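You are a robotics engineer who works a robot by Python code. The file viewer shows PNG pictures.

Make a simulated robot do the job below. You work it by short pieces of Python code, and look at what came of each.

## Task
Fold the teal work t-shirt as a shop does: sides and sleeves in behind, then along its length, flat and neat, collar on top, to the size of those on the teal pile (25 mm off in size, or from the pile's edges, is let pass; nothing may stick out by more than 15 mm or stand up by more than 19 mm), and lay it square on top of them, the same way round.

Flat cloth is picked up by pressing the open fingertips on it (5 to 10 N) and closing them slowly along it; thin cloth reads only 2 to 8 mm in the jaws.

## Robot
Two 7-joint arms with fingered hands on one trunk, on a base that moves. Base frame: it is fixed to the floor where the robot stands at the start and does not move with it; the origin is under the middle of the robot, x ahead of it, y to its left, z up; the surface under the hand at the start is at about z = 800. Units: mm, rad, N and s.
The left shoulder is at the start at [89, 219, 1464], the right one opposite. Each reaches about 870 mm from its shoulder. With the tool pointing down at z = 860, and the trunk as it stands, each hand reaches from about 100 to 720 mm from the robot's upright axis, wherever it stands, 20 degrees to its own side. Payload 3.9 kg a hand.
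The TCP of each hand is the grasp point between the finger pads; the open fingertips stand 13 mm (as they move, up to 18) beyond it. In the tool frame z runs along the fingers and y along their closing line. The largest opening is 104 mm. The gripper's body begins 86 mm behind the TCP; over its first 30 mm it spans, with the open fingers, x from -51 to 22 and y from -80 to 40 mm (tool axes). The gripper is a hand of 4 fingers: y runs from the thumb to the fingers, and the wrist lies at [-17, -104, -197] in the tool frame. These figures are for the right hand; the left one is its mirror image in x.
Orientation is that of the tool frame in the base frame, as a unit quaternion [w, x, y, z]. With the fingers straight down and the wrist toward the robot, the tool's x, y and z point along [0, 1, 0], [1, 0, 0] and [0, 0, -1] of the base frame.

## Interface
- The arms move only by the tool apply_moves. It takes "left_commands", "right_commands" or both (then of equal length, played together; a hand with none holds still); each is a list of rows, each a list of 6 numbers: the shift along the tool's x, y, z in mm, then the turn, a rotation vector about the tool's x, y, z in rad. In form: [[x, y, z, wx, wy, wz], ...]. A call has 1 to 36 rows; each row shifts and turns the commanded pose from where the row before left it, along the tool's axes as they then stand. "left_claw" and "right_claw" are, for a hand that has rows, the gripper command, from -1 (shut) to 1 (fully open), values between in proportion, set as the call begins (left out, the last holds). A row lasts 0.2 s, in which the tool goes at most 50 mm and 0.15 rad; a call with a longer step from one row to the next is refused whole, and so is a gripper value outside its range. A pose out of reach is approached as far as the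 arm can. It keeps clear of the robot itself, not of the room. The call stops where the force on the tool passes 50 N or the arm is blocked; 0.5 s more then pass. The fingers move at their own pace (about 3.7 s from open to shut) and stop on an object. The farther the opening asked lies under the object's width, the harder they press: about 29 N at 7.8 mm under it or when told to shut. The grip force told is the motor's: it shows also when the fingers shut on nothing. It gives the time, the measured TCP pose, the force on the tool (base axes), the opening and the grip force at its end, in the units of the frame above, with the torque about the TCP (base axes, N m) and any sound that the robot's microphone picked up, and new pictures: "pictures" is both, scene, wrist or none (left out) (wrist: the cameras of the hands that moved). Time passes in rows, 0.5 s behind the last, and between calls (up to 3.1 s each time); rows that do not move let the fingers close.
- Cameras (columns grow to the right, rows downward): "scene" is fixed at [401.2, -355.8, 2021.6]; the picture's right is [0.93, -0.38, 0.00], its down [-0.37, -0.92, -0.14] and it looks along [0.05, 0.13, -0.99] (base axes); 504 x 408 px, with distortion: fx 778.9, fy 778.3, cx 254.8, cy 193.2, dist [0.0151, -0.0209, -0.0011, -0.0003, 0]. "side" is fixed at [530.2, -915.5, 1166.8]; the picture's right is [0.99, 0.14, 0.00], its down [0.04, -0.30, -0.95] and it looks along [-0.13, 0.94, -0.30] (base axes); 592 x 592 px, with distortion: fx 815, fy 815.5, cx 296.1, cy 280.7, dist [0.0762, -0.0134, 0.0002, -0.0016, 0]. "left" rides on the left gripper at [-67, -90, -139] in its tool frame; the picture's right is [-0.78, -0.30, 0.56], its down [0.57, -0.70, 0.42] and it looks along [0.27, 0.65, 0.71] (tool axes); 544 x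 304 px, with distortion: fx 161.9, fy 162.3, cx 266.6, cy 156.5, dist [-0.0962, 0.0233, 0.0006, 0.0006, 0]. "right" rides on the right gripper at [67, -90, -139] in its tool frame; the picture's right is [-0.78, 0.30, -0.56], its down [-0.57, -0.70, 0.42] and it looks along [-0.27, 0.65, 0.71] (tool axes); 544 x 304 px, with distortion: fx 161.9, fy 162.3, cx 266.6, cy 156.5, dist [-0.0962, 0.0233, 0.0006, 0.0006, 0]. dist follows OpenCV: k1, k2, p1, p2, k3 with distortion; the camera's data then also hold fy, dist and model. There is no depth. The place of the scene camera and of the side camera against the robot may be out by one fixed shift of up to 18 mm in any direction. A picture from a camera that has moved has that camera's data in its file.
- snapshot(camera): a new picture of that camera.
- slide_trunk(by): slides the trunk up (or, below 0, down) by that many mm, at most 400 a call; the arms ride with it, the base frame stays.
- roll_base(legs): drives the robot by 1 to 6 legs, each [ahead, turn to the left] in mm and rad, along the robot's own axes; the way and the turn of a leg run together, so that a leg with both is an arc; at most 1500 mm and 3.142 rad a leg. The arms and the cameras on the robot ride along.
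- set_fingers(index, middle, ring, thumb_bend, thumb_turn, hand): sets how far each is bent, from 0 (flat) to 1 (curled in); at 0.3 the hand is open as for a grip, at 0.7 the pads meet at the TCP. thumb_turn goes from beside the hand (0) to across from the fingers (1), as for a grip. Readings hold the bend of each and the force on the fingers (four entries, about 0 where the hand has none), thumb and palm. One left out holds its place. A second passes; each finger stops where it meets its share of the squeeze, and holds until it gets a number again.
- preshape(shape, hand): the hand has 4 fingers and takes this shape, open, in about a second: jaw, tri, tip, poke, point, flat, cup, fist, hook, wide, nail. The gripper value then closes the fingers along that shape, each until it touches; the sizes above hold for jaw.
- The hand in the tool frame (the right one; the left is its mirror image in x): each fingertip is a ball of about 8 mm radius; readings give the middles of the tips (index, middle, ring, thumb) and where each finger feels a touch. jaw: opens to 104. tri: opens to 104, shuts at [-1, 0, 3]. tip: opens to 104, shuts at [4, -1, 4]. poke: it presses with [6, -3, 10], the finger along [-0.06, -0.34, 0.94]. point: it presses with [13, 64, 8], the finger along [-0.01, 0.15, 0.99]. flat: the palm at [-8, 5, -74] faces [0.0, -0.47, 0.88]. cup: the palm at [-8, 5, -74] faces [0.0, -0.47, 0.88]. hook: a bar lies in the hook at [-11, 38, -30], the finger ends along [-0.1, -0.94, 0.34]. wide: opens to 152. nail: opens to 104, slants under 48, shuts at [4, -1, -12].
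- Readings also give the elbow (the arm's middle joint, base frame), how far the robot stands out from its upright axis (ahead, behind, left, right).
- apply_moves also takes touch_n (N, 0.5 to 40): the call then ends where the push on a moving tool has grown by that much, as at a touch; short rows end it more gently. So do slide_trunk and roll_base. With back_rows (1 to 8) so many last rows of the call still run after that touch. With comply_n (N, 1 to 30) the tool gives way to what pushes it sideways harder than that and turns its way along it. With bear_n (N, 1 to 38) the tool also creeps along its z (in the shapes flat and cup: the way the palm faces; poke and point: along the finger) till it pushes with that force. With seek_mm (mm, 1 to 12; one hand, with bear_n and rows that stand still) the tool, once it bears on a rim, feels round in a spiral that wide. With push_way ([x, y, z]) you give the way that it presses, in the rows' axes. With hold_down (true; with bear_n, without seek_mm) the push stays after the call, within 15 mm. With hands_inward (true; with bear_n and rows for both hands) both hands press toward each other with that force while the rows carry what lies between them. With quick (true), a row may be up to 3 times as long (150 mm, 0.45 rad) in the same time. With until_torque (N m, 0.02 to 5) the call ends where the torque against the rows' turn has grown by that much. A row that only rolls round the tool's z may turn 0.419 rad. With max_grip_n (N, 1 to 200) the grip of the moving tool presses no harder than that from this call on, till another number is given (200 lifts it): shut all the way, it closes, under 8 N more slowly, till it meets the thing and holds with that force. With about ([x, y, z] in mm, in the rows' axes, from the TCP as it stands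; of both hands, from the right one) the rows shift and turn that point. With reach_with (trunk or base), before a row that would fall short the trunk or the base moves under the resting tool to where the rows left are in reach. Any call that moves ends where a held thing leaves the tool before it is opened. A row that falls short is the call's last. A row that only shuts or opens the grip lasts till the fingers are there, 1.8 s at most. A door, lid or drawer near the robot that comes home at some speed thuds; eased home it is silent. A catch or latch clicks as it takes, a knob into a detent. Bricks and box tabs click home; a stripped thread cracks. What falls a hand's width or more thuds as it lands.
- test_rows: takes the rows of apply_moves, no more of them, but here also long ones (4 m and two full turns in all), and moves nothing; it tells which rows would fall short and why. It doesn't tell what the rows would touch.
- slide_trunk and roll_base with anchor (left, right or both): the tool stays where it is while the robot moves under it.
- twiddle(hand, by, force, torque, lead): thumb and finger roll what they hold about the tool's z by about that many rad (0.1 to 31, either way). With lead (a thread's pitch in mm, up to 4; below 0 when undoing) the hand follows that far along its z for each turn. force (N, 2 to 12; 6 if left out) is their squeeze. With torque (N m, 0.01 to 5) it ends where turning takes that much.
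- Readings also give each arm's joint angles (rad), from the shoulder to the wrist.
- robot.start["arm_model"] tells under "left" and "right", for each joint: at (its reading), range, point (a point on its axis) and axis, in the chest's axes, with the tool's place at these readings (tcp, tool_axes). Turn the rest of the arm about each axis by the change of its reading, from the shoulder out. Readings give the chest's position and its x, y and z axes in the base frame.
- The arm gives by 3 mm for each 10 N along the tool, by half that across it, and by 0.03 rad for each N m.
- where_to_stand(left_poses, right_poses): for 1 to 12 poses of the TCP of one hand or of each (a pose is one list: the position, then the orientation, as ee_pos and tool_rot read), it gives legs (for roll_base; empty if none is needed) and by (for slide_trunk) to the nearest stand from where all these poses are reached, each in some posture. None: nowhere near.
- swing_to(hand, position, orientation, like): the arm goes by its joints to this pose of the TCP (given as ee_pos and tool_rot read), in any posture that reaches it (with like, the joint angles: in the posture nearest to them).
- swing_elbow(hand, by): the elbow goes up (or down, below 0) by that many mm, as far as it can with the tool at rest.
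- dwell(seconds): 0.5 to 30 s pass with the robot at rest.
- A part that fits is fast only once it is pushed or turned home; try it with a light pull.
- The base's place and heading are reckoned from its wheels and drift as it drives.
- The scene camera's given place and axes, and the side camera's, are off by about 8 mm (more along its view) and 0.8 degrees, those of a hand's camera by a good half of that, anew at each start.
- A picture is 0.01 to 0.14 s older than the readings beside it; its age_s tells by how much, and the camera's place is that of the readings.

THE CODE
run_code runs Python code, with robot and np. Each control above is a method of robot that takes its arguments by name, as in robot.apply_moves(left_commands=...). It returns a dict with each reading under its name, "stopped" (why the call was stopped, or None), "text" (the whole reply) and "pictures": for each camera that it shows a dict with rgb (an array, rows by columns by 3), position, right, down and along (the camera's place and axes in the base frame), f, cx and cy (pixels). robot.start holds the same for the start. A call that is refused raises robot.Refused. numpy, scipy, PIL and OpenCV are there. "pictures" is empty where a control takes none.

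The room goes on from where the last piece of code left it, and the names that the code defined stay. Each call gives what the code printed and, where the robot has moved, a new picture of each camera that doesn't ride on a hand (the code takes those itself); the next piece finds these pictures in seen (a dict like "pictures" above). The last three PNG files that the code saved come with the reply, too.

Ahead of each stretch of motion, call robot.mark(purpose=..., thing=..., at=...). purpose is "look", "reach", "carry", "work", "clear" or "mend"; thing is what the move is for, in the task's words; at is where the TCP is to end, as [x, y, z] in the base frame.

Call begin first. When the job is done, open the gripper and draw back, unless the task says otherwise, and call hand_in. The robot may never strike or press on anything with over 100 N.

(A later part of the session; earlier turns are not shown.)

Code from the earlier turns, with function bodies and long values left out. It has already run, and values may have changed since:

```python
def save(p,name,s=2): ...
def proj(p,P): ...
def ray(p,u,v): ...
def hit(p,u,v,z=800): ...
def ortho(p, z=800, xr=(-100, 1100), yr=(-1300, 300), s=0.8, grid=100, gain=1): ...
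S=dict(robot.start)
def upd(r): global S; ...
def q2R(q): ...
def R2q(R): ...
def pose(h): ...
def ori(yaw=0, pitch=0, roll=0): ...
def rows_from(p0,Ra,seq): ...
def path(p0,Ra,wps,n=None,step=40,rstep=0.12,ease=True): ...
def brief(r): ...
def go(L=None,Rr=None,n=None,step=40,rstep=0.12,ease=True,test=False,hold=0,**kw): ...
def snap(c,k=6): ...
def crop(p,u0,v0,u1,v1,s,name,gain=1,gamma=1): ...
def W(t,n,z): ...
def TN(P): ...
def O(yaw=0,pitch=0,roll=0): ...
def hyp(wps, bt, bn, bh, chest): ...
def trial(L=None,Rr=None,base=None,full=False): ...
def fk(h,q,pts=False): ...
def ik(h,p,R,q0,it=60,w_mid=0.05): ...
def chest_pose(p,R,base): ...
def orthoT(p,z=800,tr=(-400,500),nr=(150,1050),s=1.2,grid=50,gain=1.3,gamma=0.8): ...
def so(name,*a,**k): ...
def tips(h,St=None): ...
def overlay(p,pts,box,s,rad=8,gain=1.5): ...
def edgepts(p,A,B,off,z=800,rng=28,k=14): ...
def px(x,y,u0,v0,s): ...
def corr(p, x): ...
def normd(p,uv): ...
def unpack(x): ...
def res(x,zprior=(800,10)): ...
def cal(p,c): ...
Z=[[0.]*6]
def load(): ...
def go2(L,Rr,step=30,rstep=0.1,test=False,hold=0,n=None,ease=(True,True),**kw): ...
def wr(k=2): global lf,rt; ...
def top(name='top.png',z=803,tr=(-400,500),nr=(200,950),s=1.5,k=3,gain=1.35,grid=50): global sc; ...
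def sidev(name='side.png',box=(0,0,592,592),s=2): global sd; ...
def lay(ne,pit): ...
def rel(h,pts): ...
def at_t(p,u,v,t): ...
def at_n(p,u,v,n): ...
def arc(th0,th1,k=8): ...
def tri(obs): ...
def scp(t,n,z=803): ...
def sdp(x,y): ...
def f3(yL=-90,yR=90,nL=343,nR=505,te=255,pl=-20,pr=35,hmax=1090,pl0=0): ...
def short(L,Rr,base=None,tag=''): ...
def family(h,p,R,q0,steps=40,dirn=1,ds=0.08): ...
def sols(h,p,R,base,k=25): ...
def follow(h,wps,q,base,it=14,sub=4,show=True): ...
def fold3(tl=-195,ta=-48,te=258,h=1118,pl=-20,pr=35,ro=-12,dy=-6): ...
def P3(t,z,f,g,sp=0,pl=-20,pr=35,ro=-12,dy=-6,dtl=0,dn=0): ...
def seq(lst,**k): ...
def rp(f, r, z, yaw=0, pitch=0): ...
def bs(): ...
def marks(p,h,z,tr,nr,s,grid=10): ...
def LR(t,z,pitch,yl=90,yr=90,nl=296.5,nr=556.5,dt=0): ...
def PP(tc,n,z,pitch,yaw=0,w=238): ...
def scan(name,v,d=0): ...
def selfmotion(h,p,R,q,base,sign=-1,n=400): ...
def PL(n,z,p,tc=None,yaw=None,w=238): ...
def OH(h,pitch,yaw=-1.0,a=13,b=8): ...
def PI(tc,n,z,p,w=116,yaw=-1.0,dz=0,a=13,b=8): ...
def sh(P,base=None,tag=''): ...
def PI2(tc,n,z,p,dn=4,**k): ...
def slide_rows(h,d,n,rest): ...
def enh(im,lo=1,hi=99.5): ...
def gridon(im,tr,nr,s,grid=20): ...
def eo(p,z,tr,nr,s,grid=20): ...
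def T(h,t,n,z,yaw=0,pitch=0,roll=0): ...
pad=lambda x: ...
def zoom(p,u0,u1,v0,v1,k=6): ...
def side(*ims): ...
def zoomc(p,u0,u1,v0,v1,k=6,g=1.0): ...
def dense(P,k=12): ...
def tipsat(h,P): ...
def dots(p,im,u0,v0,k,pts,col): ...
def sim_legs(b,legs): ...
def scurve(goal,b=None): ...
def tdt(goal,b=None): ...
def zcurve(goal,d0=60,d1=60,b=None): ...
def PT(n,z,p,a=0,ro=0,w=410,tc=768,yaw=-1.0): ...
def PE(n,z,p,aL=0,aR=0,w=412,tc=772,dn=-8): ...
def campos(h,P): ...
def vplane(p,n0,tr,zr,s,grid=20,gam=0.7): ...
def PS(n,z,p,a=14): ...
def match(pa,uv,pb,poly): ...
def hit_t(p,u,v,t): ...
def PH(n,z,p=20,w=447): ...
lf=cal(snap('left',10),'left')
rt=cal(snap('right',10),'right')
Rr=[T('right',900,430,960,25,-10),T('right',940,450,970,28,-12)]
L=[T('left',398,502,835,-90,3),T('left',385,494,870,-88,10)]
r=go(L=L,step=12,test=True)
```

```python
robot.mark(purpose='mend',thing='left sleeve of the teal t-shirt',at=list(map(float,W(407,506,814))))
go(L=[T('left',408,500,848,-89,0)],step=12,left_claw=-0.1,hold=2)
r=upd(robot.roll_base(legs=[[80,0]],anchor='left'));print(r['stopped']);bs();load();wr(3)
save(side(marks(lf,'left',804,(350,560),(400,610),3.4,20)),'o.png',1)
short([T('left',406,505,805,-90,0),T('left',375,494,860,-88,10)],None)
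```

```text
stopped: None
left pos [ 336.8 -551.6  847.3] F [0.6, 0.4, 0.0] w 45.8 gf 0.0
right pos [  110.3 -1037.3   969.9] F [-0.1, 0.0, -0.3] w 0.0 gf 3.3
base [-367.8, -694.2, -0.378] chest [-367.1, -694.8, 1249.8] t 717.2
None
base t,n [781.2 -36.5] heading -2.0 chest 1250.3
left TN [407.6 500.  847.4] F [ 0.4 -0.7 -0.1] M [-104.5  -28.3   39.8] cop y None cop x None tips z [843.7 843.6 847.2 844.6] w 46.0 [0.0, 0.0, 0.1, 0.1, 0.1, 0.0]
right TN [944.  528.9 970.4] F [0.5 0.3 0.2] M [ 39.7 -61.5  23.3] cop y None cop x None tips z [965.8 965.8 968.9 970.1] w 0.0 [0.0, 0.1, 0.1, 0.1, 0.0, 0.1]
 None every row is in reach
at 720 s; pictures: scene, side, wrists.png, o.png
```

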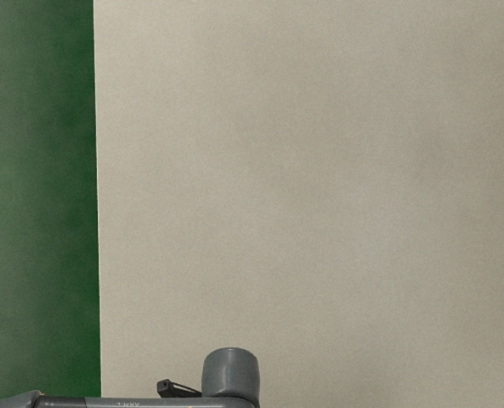

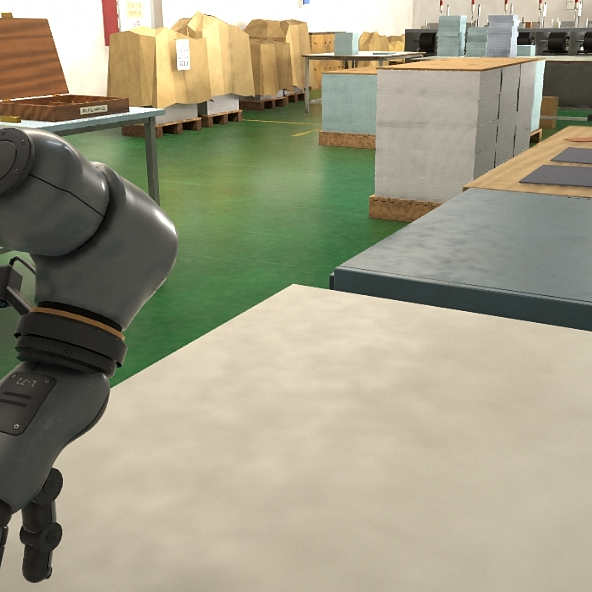

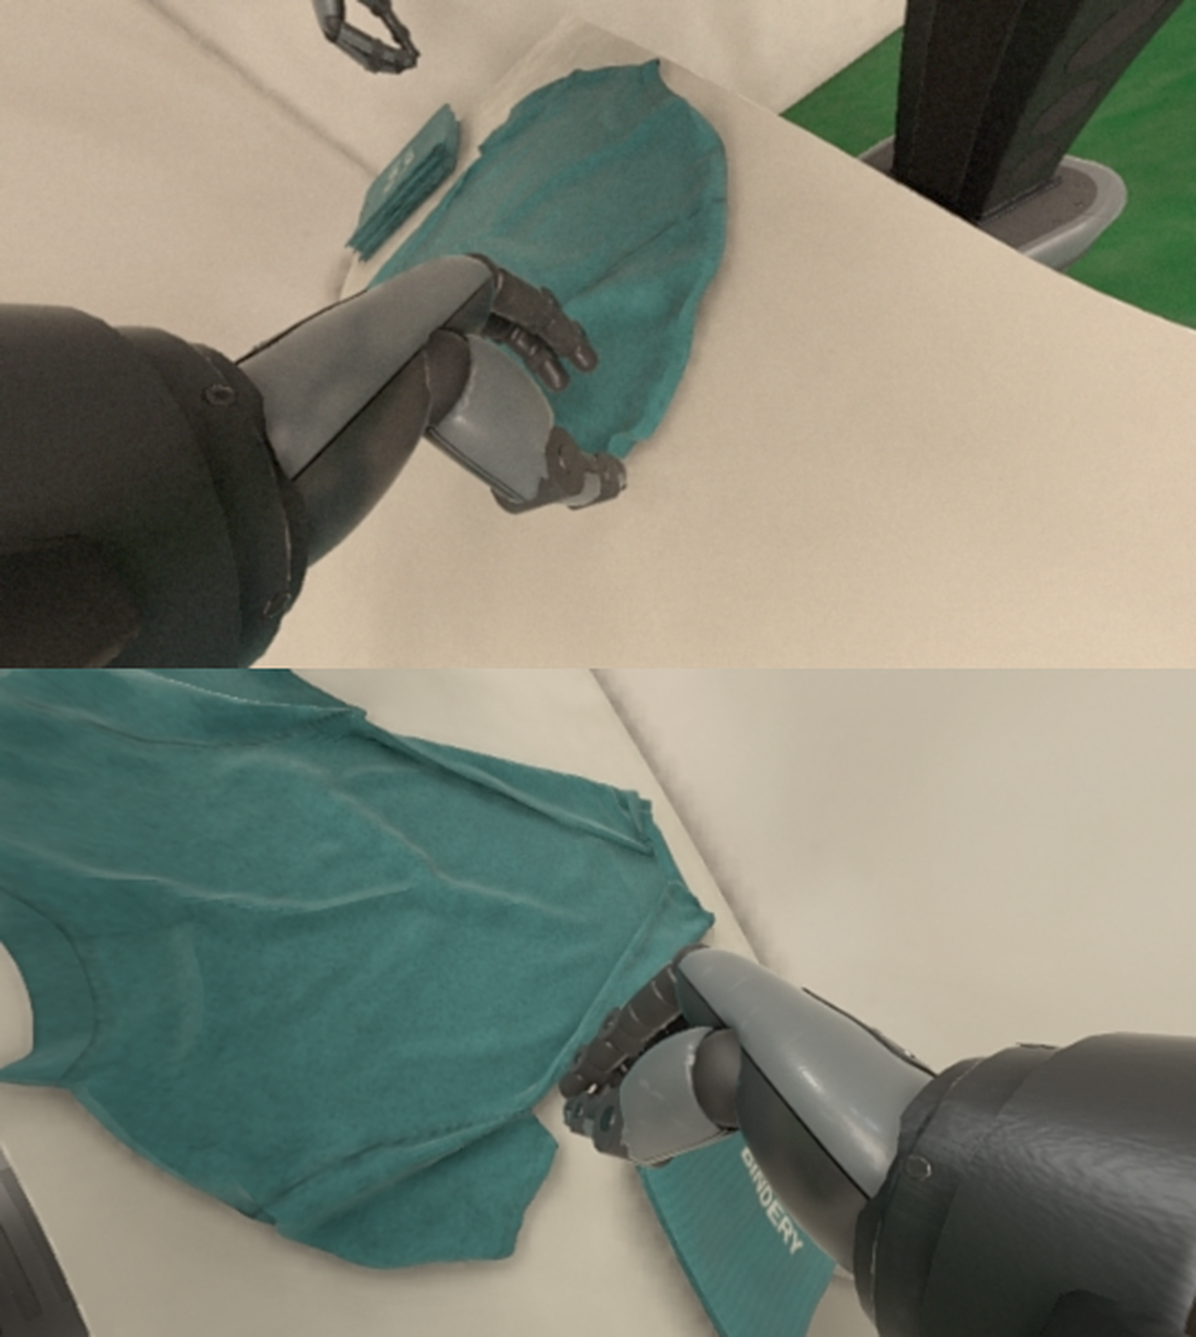

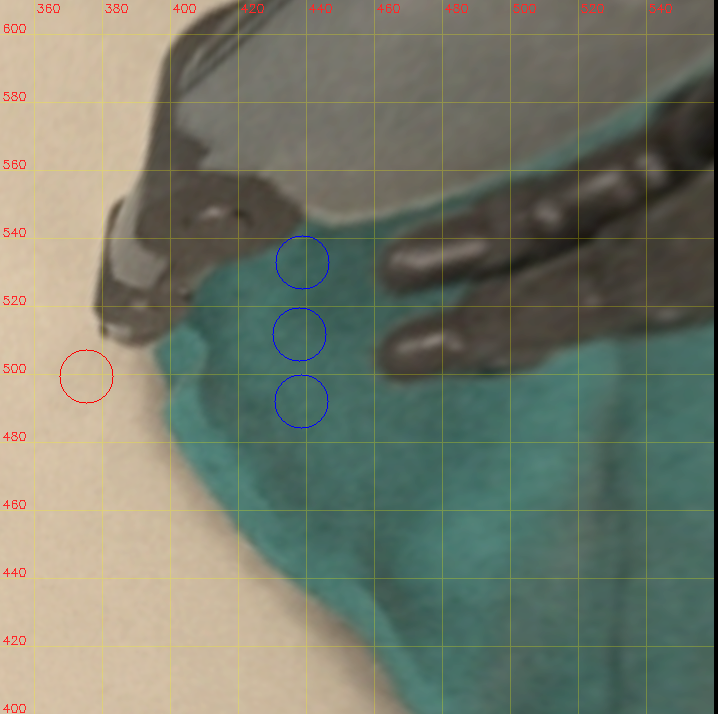

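```python
go(L=[T('left',409,502,824,-90,0)],step=14)
upd(robot.apply_moves(left_commands=Z*6,bear_n=6.5));load()
if S['left_contact_force'][2]>3:
    upd(robot.apply_moves(left_commands=Z*10,left_claw=-1,bear_n=6.5,max_grip_n=200));load()
    L=[T('left',402,499,838,-90,3),T('left',392,492,875,-88,10)]
    robot.mark(purpose='work',thing='left sleeve of the teal t-shirt',at=list(map(float,W(758,451,835))))
    go(L=L,step=12);load();wr(3)
    save(side(eo(lf,804,(350,1080),(270,1000),1.05,50),eo(rt,804,(350,1080),(270,1000),1.05,50)),'o.png',1)
```

```text
stopped: None
left pos [ 336.3 -553.4  823.6] F [0.6, 0.6, 0.2] w 46.0 gf 0.0
right pos [  183.6 -1066.5   970.2] F [0.1, 0.5, -0.3] w 0.0 gf 2.4
base [-295.4, -724.1, -0.376] chest [-293.6, -724.2, 1250.3] t 720.6
left TN [409.5 502.3 815.3] F [-0.1 -1.2 -5.8] M [-263.4  -56.2   29.7] cop y 45.3 cop x -9.7 tips z [811.9 811.7 815.2 812.2] w 46.0 [0.0, 0.1, 0.0, 0.0, 0.1, 0.0]
right TN [944.2 528.6 970.4] F [0.7 0.2 0.4] M [ 14.4 -92.6  40.2] cop y None cop x None tips z [965.8 965.8 968.9 970.1] w 0.0 [0.1, 0.0, 0.0, 0.0, 0.1, 0.1]
left TN [409.4 503.3 817.1] F [ 0.6 -1.4 -8.3] M [-112.8   71.3    9.6] cop y 13.6 cop x 8.6 tips z [815.3 811.3 816.5 814.7] w 0.0 [0.1, 0.1, 0.1, 0.0, 0.1, 0.0]
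right TN [944.4 528.6 970.5] F [0.7 0.4 0.4] M [ 34.2 -91.9  29.8] cop y None cop x None tips z [965.9 965.9 969.  970.2] w 0.0 [0.0, 0.0, 0.0, 0.0, 0.0, 0.1]
stopped: None
left pos [ 332.4 -532.9  871.4] F [0.6, 0.5, 0.2] w 0.0 gf 28.6
right pos [  183.7 -1066.5   970.3] F [0.1, 0.7, -0.4] w 0.0 gf 3.4
base [-295.3, -724.1, -0.376] chest [-293.6, -724.1, 1250.3] t 728.7
left TN [391.4 491.2 871.4] F [ 0.4 -0.6 -0.3] M [-72.1 -35.9  34.7] cop y None cop x None tips z [869.1 866.7 870.6 870. ] w 0.0 [0.1, 0.0, 0.0, 0.0, 0.0, 0.0]
right TN [944.  529.2 970.3] F [0.7 0.3 0.3] M [ 12.9 -85.   28.4] cop y None cop x None tips z [965.7 966.1 968.8 970. ] w 0.0 [0.0, 0.1, 0.1, 0.0, 0.0, 0.1]
at 729 s; pictures: scene, side, wrists.png, o.png
```

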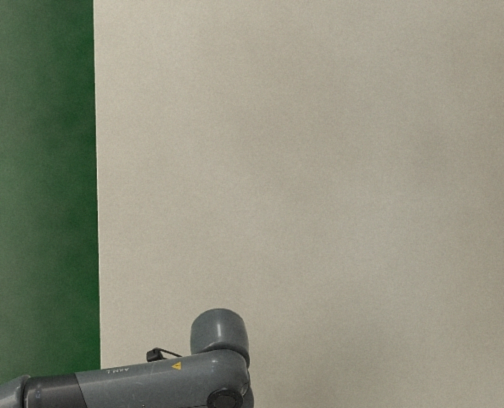

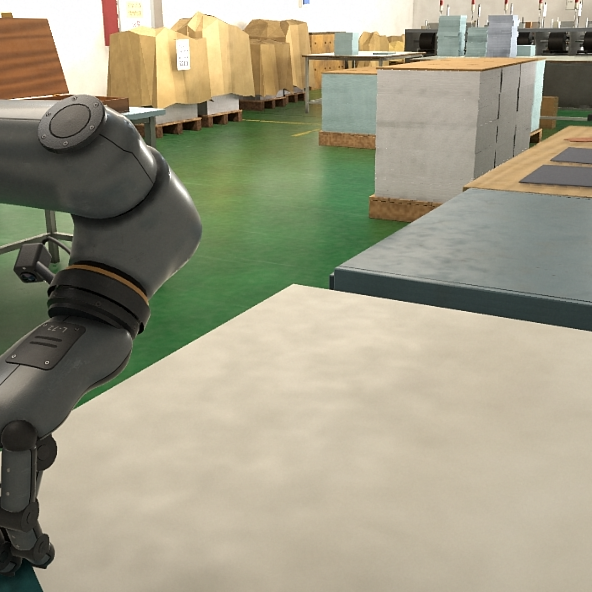

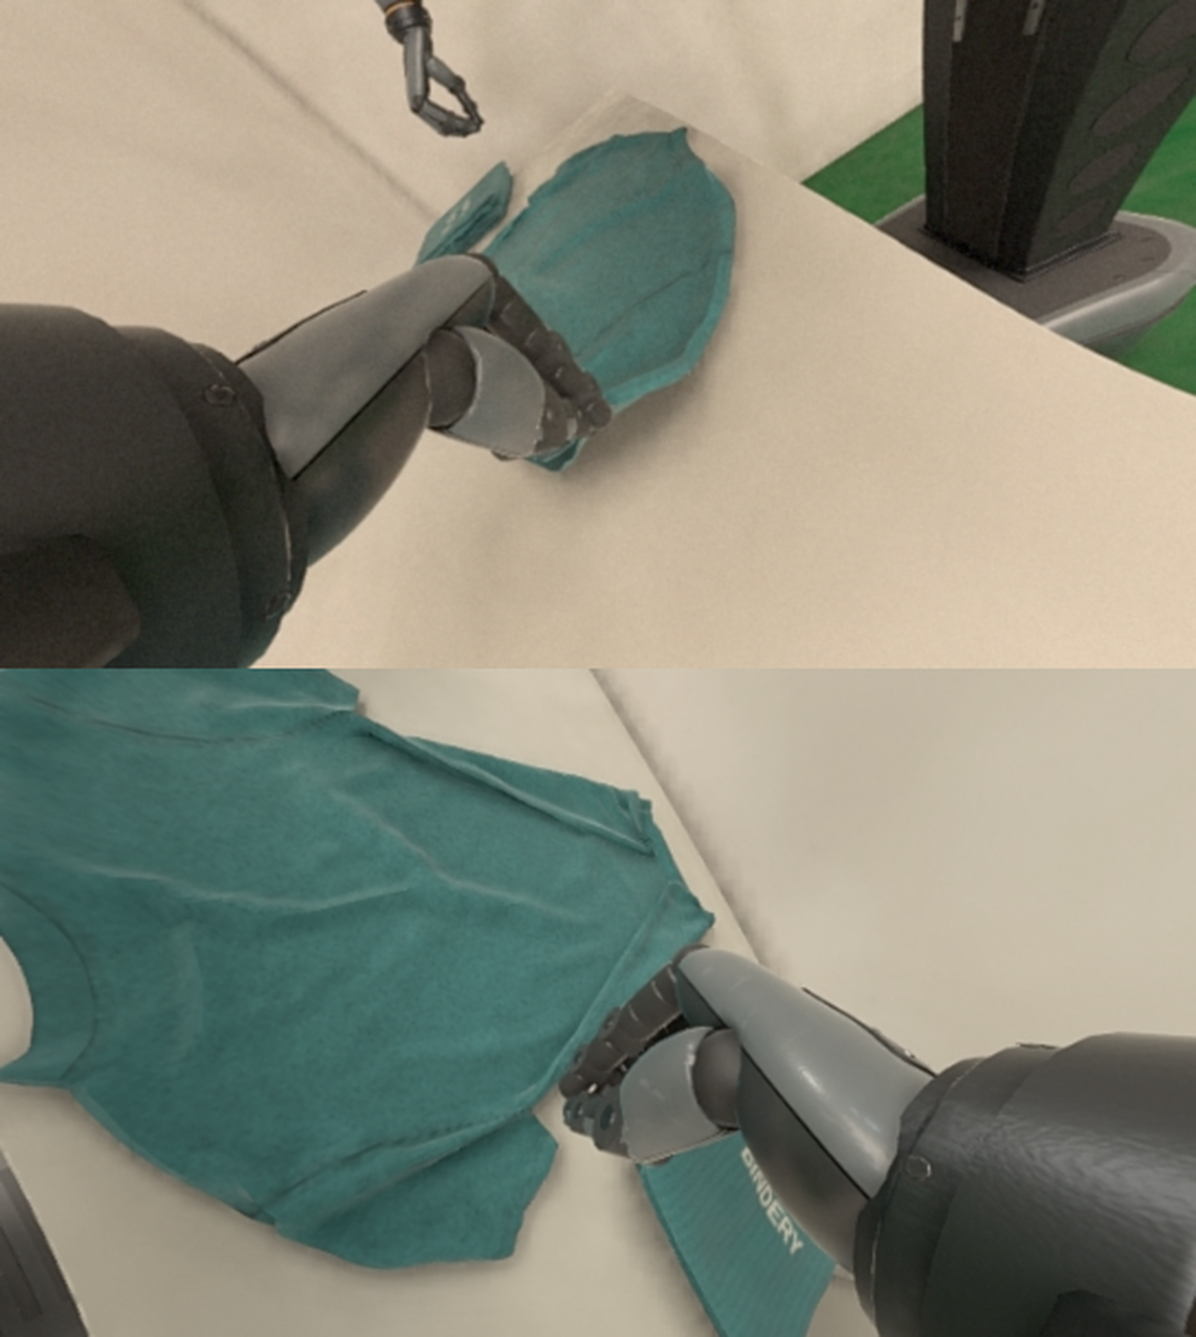

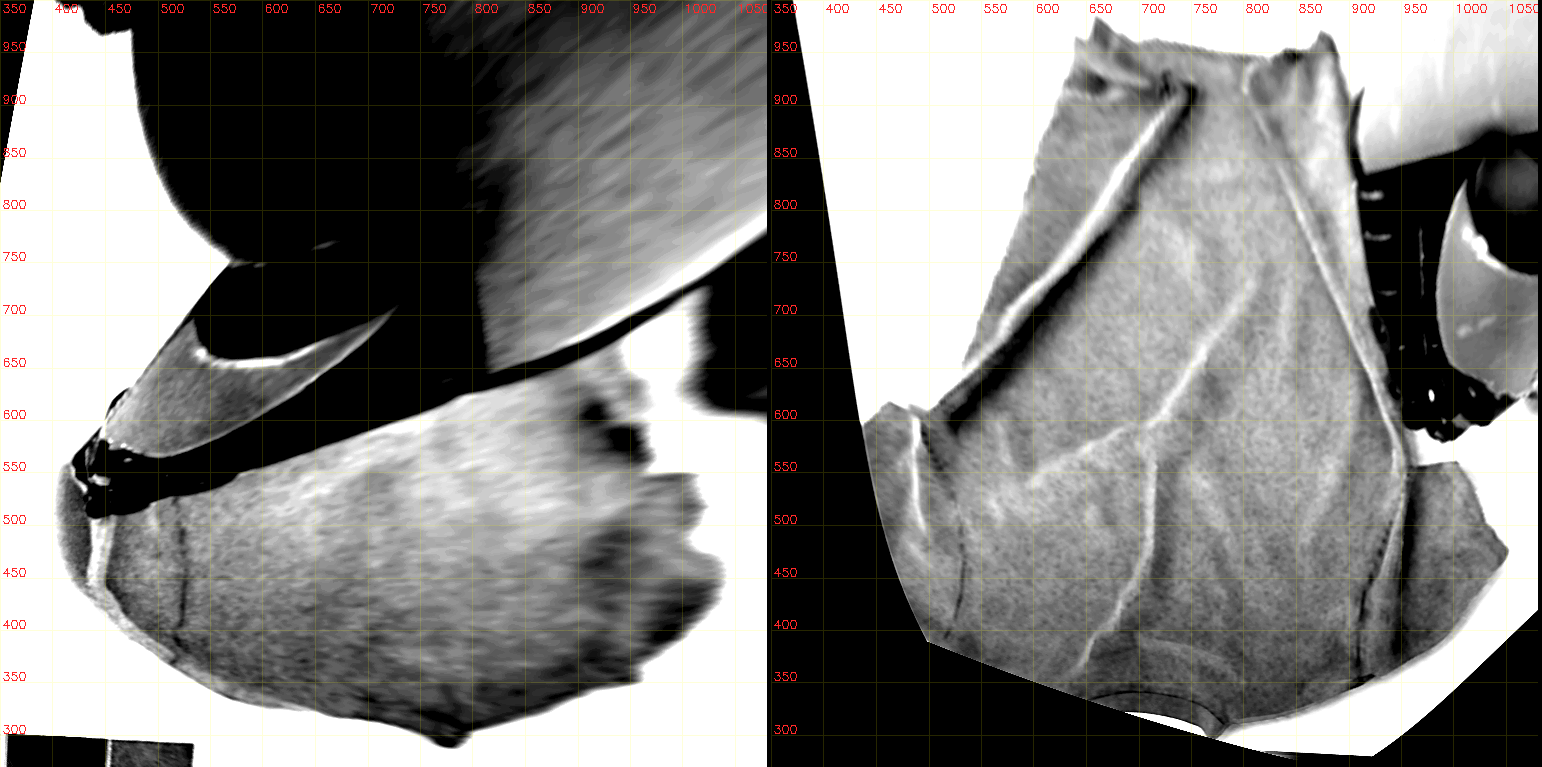

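```python
L=[T('left',465,482,950,-86,8),T('left',587,468,998,-84,-2),T('left',695,457,930,-82,-16),T('left',762,450,862,-80,-26)]
Rr=[T('right',950,520,972,28,-12),T('right',965,500,975,30,-12),T('right',985,480,975,34,-12),T('right',1000,470,975,36,-12)]
r=go2(L,Rr,step=24,rstep=0.1,test=True)
if 'every row' in r['text']:
    go2(L,Rr,step=24,rstep=0.1);wr(4)
    save(side(eo(lf,806,(450,1000),(270,1000),1.2,50),eo(rt,806,(450,1000),(270,1000),1.2,50)),'o.png',1)
    print(TN(lf['position']),TN(rt['position']))
```

```text
22 every row is in reach
rows 22 stopped None t 733.7
left TN [762.4 449.7 861.6] F [ 0.4 -0.8 -0.1] M [-131.5    6.1    8.4] cop y None cop x None tips z [861.5 851.2 860.9 860.7] w 0.0 [0.0, 0.0, 0.0, 0.0, 0.0, 0.0]
right TN [1000.4  469.9  974.4] F [0.3 0.1 0.3] M [  4.4 -49.7  10.7] cop y None cop x None tips z [969.8 970.2 972.8 974.2] w 0.0 [0.0, 0.0, 0.1, 0.0, 0.0, 0.0]
[ 755.2  381.  1028.9] [ 976.4  385.8 1135.6]
at 735 s; pictures: scene, side, wrists.png, o.png
```

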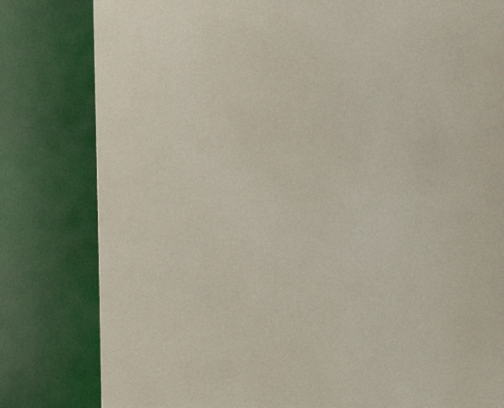

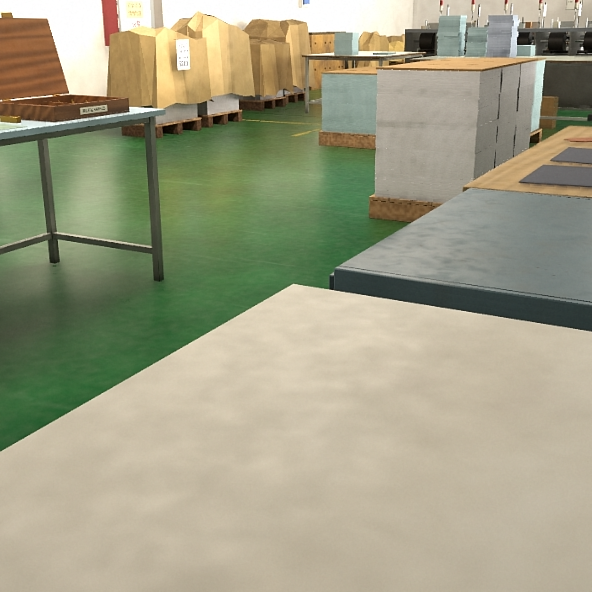

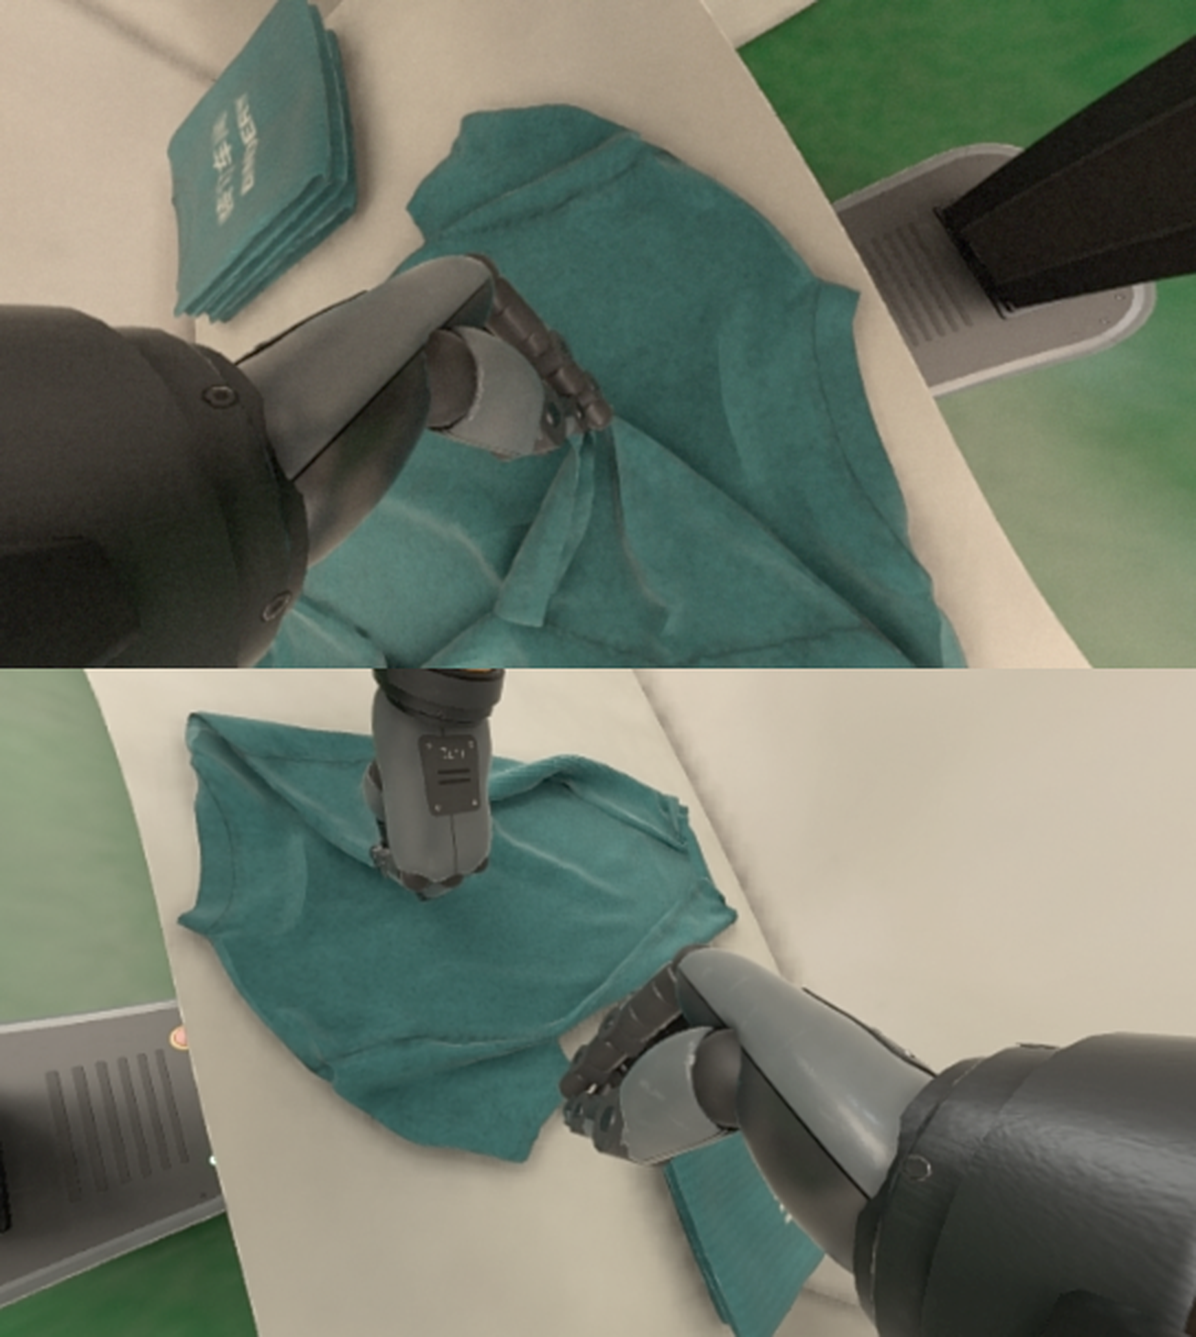

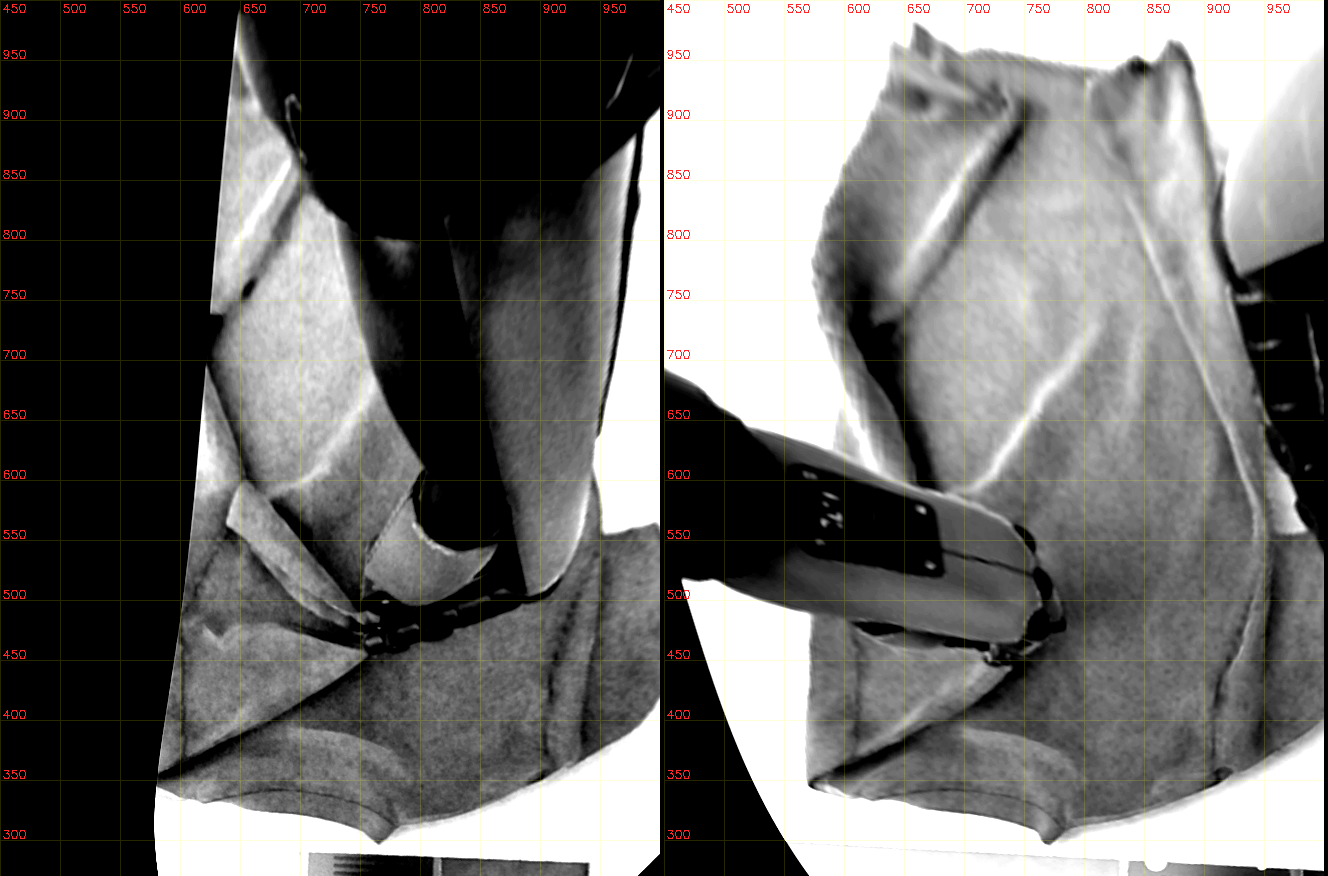

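```python
L=[T('left',776,432,856,-78,-27),T('left',786,420,838,-76,-28)]
r=go(L=L,step=10,test=True)
if 'every row' in r['text']:
    go(L=L,step=10);load();wr(4)
    save(side(eo(lf,808,(450,1000),(270,1000),1.2,50),eo(rt,808,(450,1000),(270,1000),1.2,50)),'o.png',1)
```

```text
7 every row is in reach
left fingertips at the last pose, as now bent (base frame): [[128.0, -876.0, 839.0], [144.0, -887.0, 828.0], [162.0, -883.0, 838.0], [137.0, -882.0, 837.0]]
stopped: None
left pos [ 134.5 -881.   838. ] F [0.5, 0.8, 0.3] w 0.0 gf 29.1
right pos [  109.2 -1100.1   974.3] F [-0.1, 0.3, -0.3] w 0.0 gf 3.4
base [-295.3, -724.1, -0.376] chest [-293.5, -724.9, 1249.5] t 736.3
left TN [785.6 420.9 838. ] F [ 0.4 -0.9  0.1] M [-161.2    0.2   10. ] cop y None cop x None tips z [838.  827.6 837.6 837.1] w 0.0 [0.2, 0.1, 0.0, 0.0, 0.0, 0.0]
right TN [1000.5  470.2  974.3] F [0.3 0.1 0.3] M [ -8.  -43.    9.2] cop y None cop x None tips z [969.7 970.1 972.7 974.1] w 0.0 [0.1, 0.0, 0.0, 0.0, 0.1, 0.1]
at 737 s; pictures: scene, side, wrists.png, o.png
```

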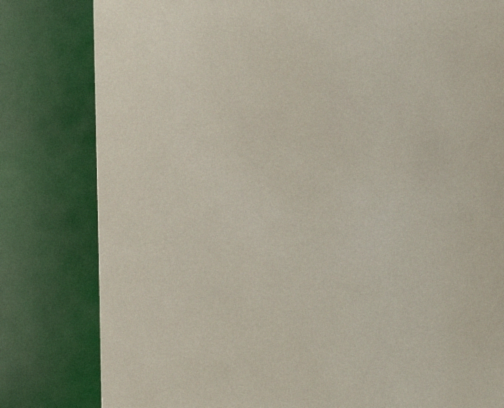

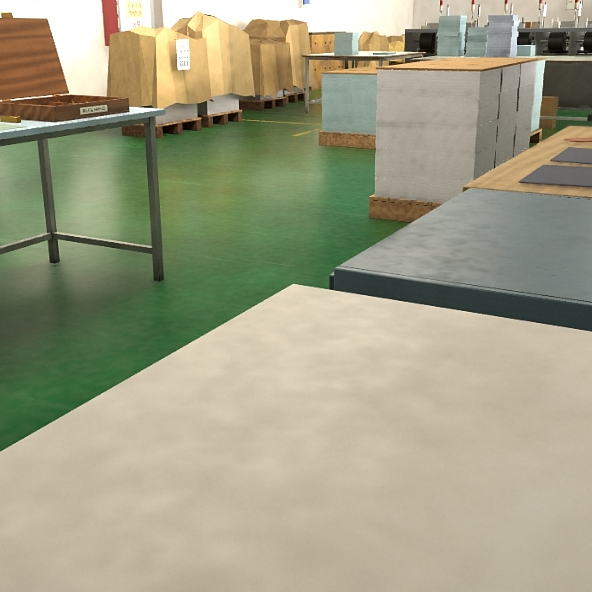

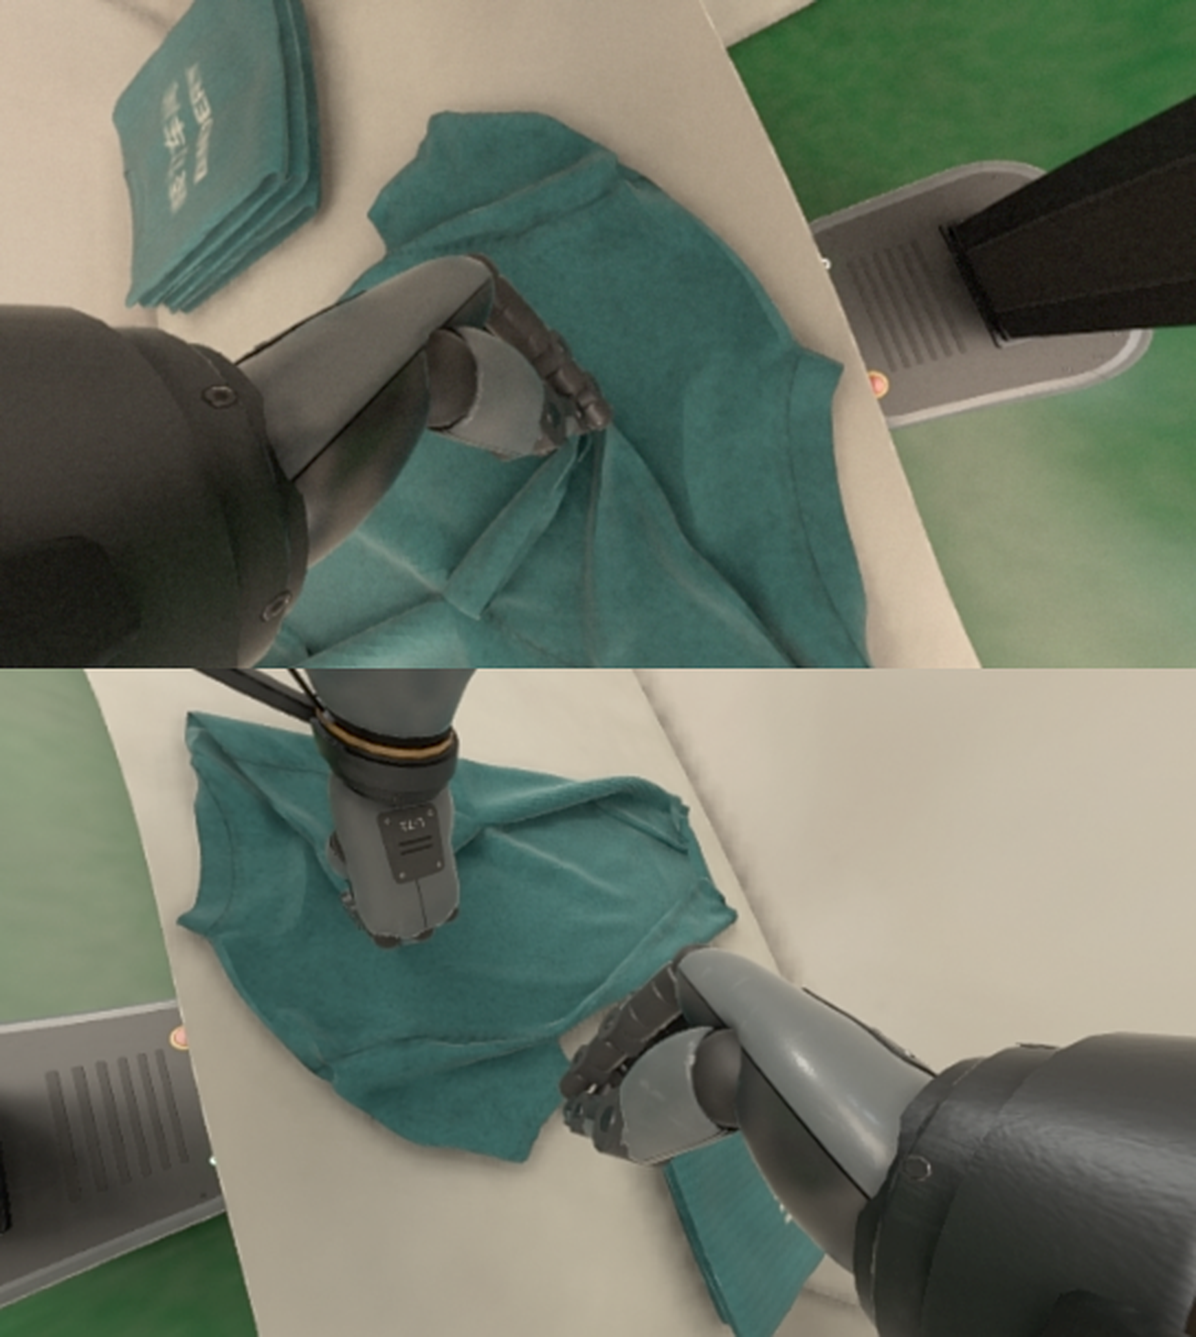

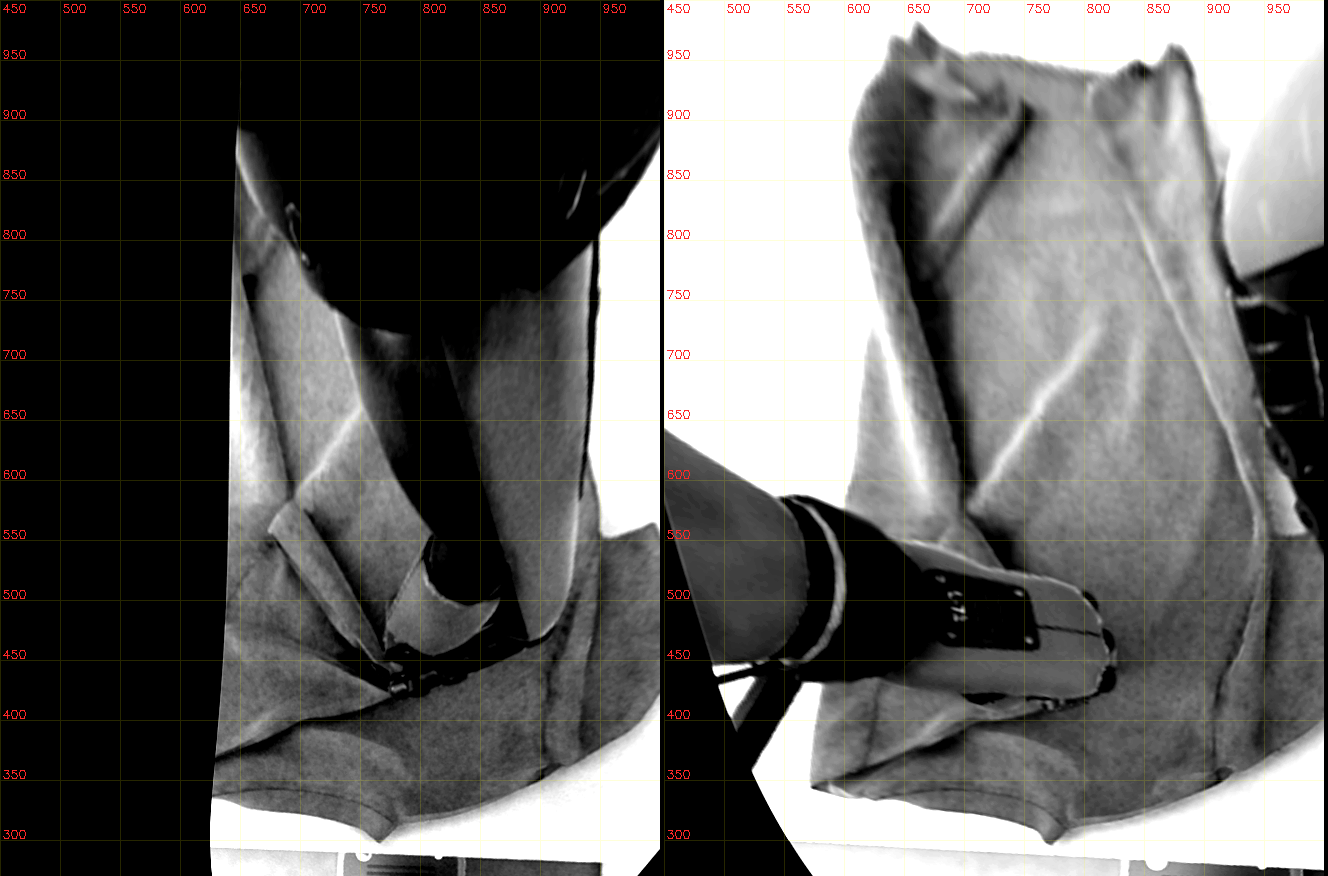

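```python
L=[T('left',789,423,831,-76,-8),T('left',812,438,828,-72,8),T('left',842,456,830,-70,10),T('left',790,520,905,-70,5),T('left',640,680,930,-80,0)]
r=go(L=L,step=16,test=True)
if 'every row' in r['text']:
    robot.mark(purpose='clear',thing='left sleeve of the teal t-shirt',at=list(map(float,L[-1][0])))
    upd(robot.apply_moves(left_commands=Z*3,left_claw=-0.45));print(S['left_width'])
    go(L=L[:3],step=12);load()
    L=[T('left',800,490,890,-68,5),T('left',580,600,950,-45,-5)];Rr=[T('right',1000,500,975,36,-12),T('right',960,600,975,36,-10)]
    r=go2(L,Rr,step=35,test=True)
    if 'every row' in r['text']:
        go2(L,Rr,step=35);wr(4)
        save(side(eo(lf,808,(500,1000),(300,1000),1.4,50),eo(rt,808,(500,1000),(300,1000),1.4,50)),'o.png',1)
        print(TN(lf['position']),TN(rt['position']))
```

```text
31 every row is in reach
left fingertips at the last pose, as now bent (base frame): [[421.0, -825.0, 927.0], [436.0, -841.0, 922.0], [455.0, -835.0, 928.0], [431.0, -832.0, 928.0]]
29.0
stopped: None
left pos [ 148.1 -946.1  829.9] F [0.5, 0.4, 0.0] w 29.0 gf 0.1
right pos [  109.1 -1099.8   974.5] F [0.0, 0.5, -0.1] w 0.0 gf 3.8
base [-295.3, -724.1, -0.376] chest [-293.4, -724.8, 1249.5] t 740.9
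left TN [842.4 455.4 829.9] F [ 0.5 -0.4 -0.1] M [-79.6 -36.7  34.8] cop y None cop x None tips z [830.1 829.2 833.6 822.9] w 29.0 [0.0, 0.0, 0.0, 0.0, 0.0, 0.1]
right TN [1000.3  470.   974.5] F [0.5 0.2 0.1] M [ 19.6 -65.7  14.1] cop y None cop x None tips z [969.9 970.3 972.9 974.3] w 0.0 [0.0, 0.0, 0.1, 0.0, 0.0, 0.1]
12 every row is in reach
rows 12 stopped None t 743.7
left TN [579.  598.1 948.8] F [ 0.4 -0.4 -0.1] M [-85.7 -50.5  24.7] cop y None cop x None tips z [943.4 942.4 947.  947.5] w 29.0 [0.0, 0.1, 0.0, 0.0, 0.0, 0.1]
right TN [959.3 599.7 975.4] F [ 0.5 -0.2  0.3] M [-37.  -81.3  24.9] cop y None cop x None tips z [970.9 971.3 974.  974.9] w 0.0 [0.0, 0.0, 0.0, 0.0, 0.1, 0.0]
[ 570.3  496.1 1098.3] [ 938.6  510.4 1134.3]
at 744 s; pictures: scene, side, wrists.png, o.png
```

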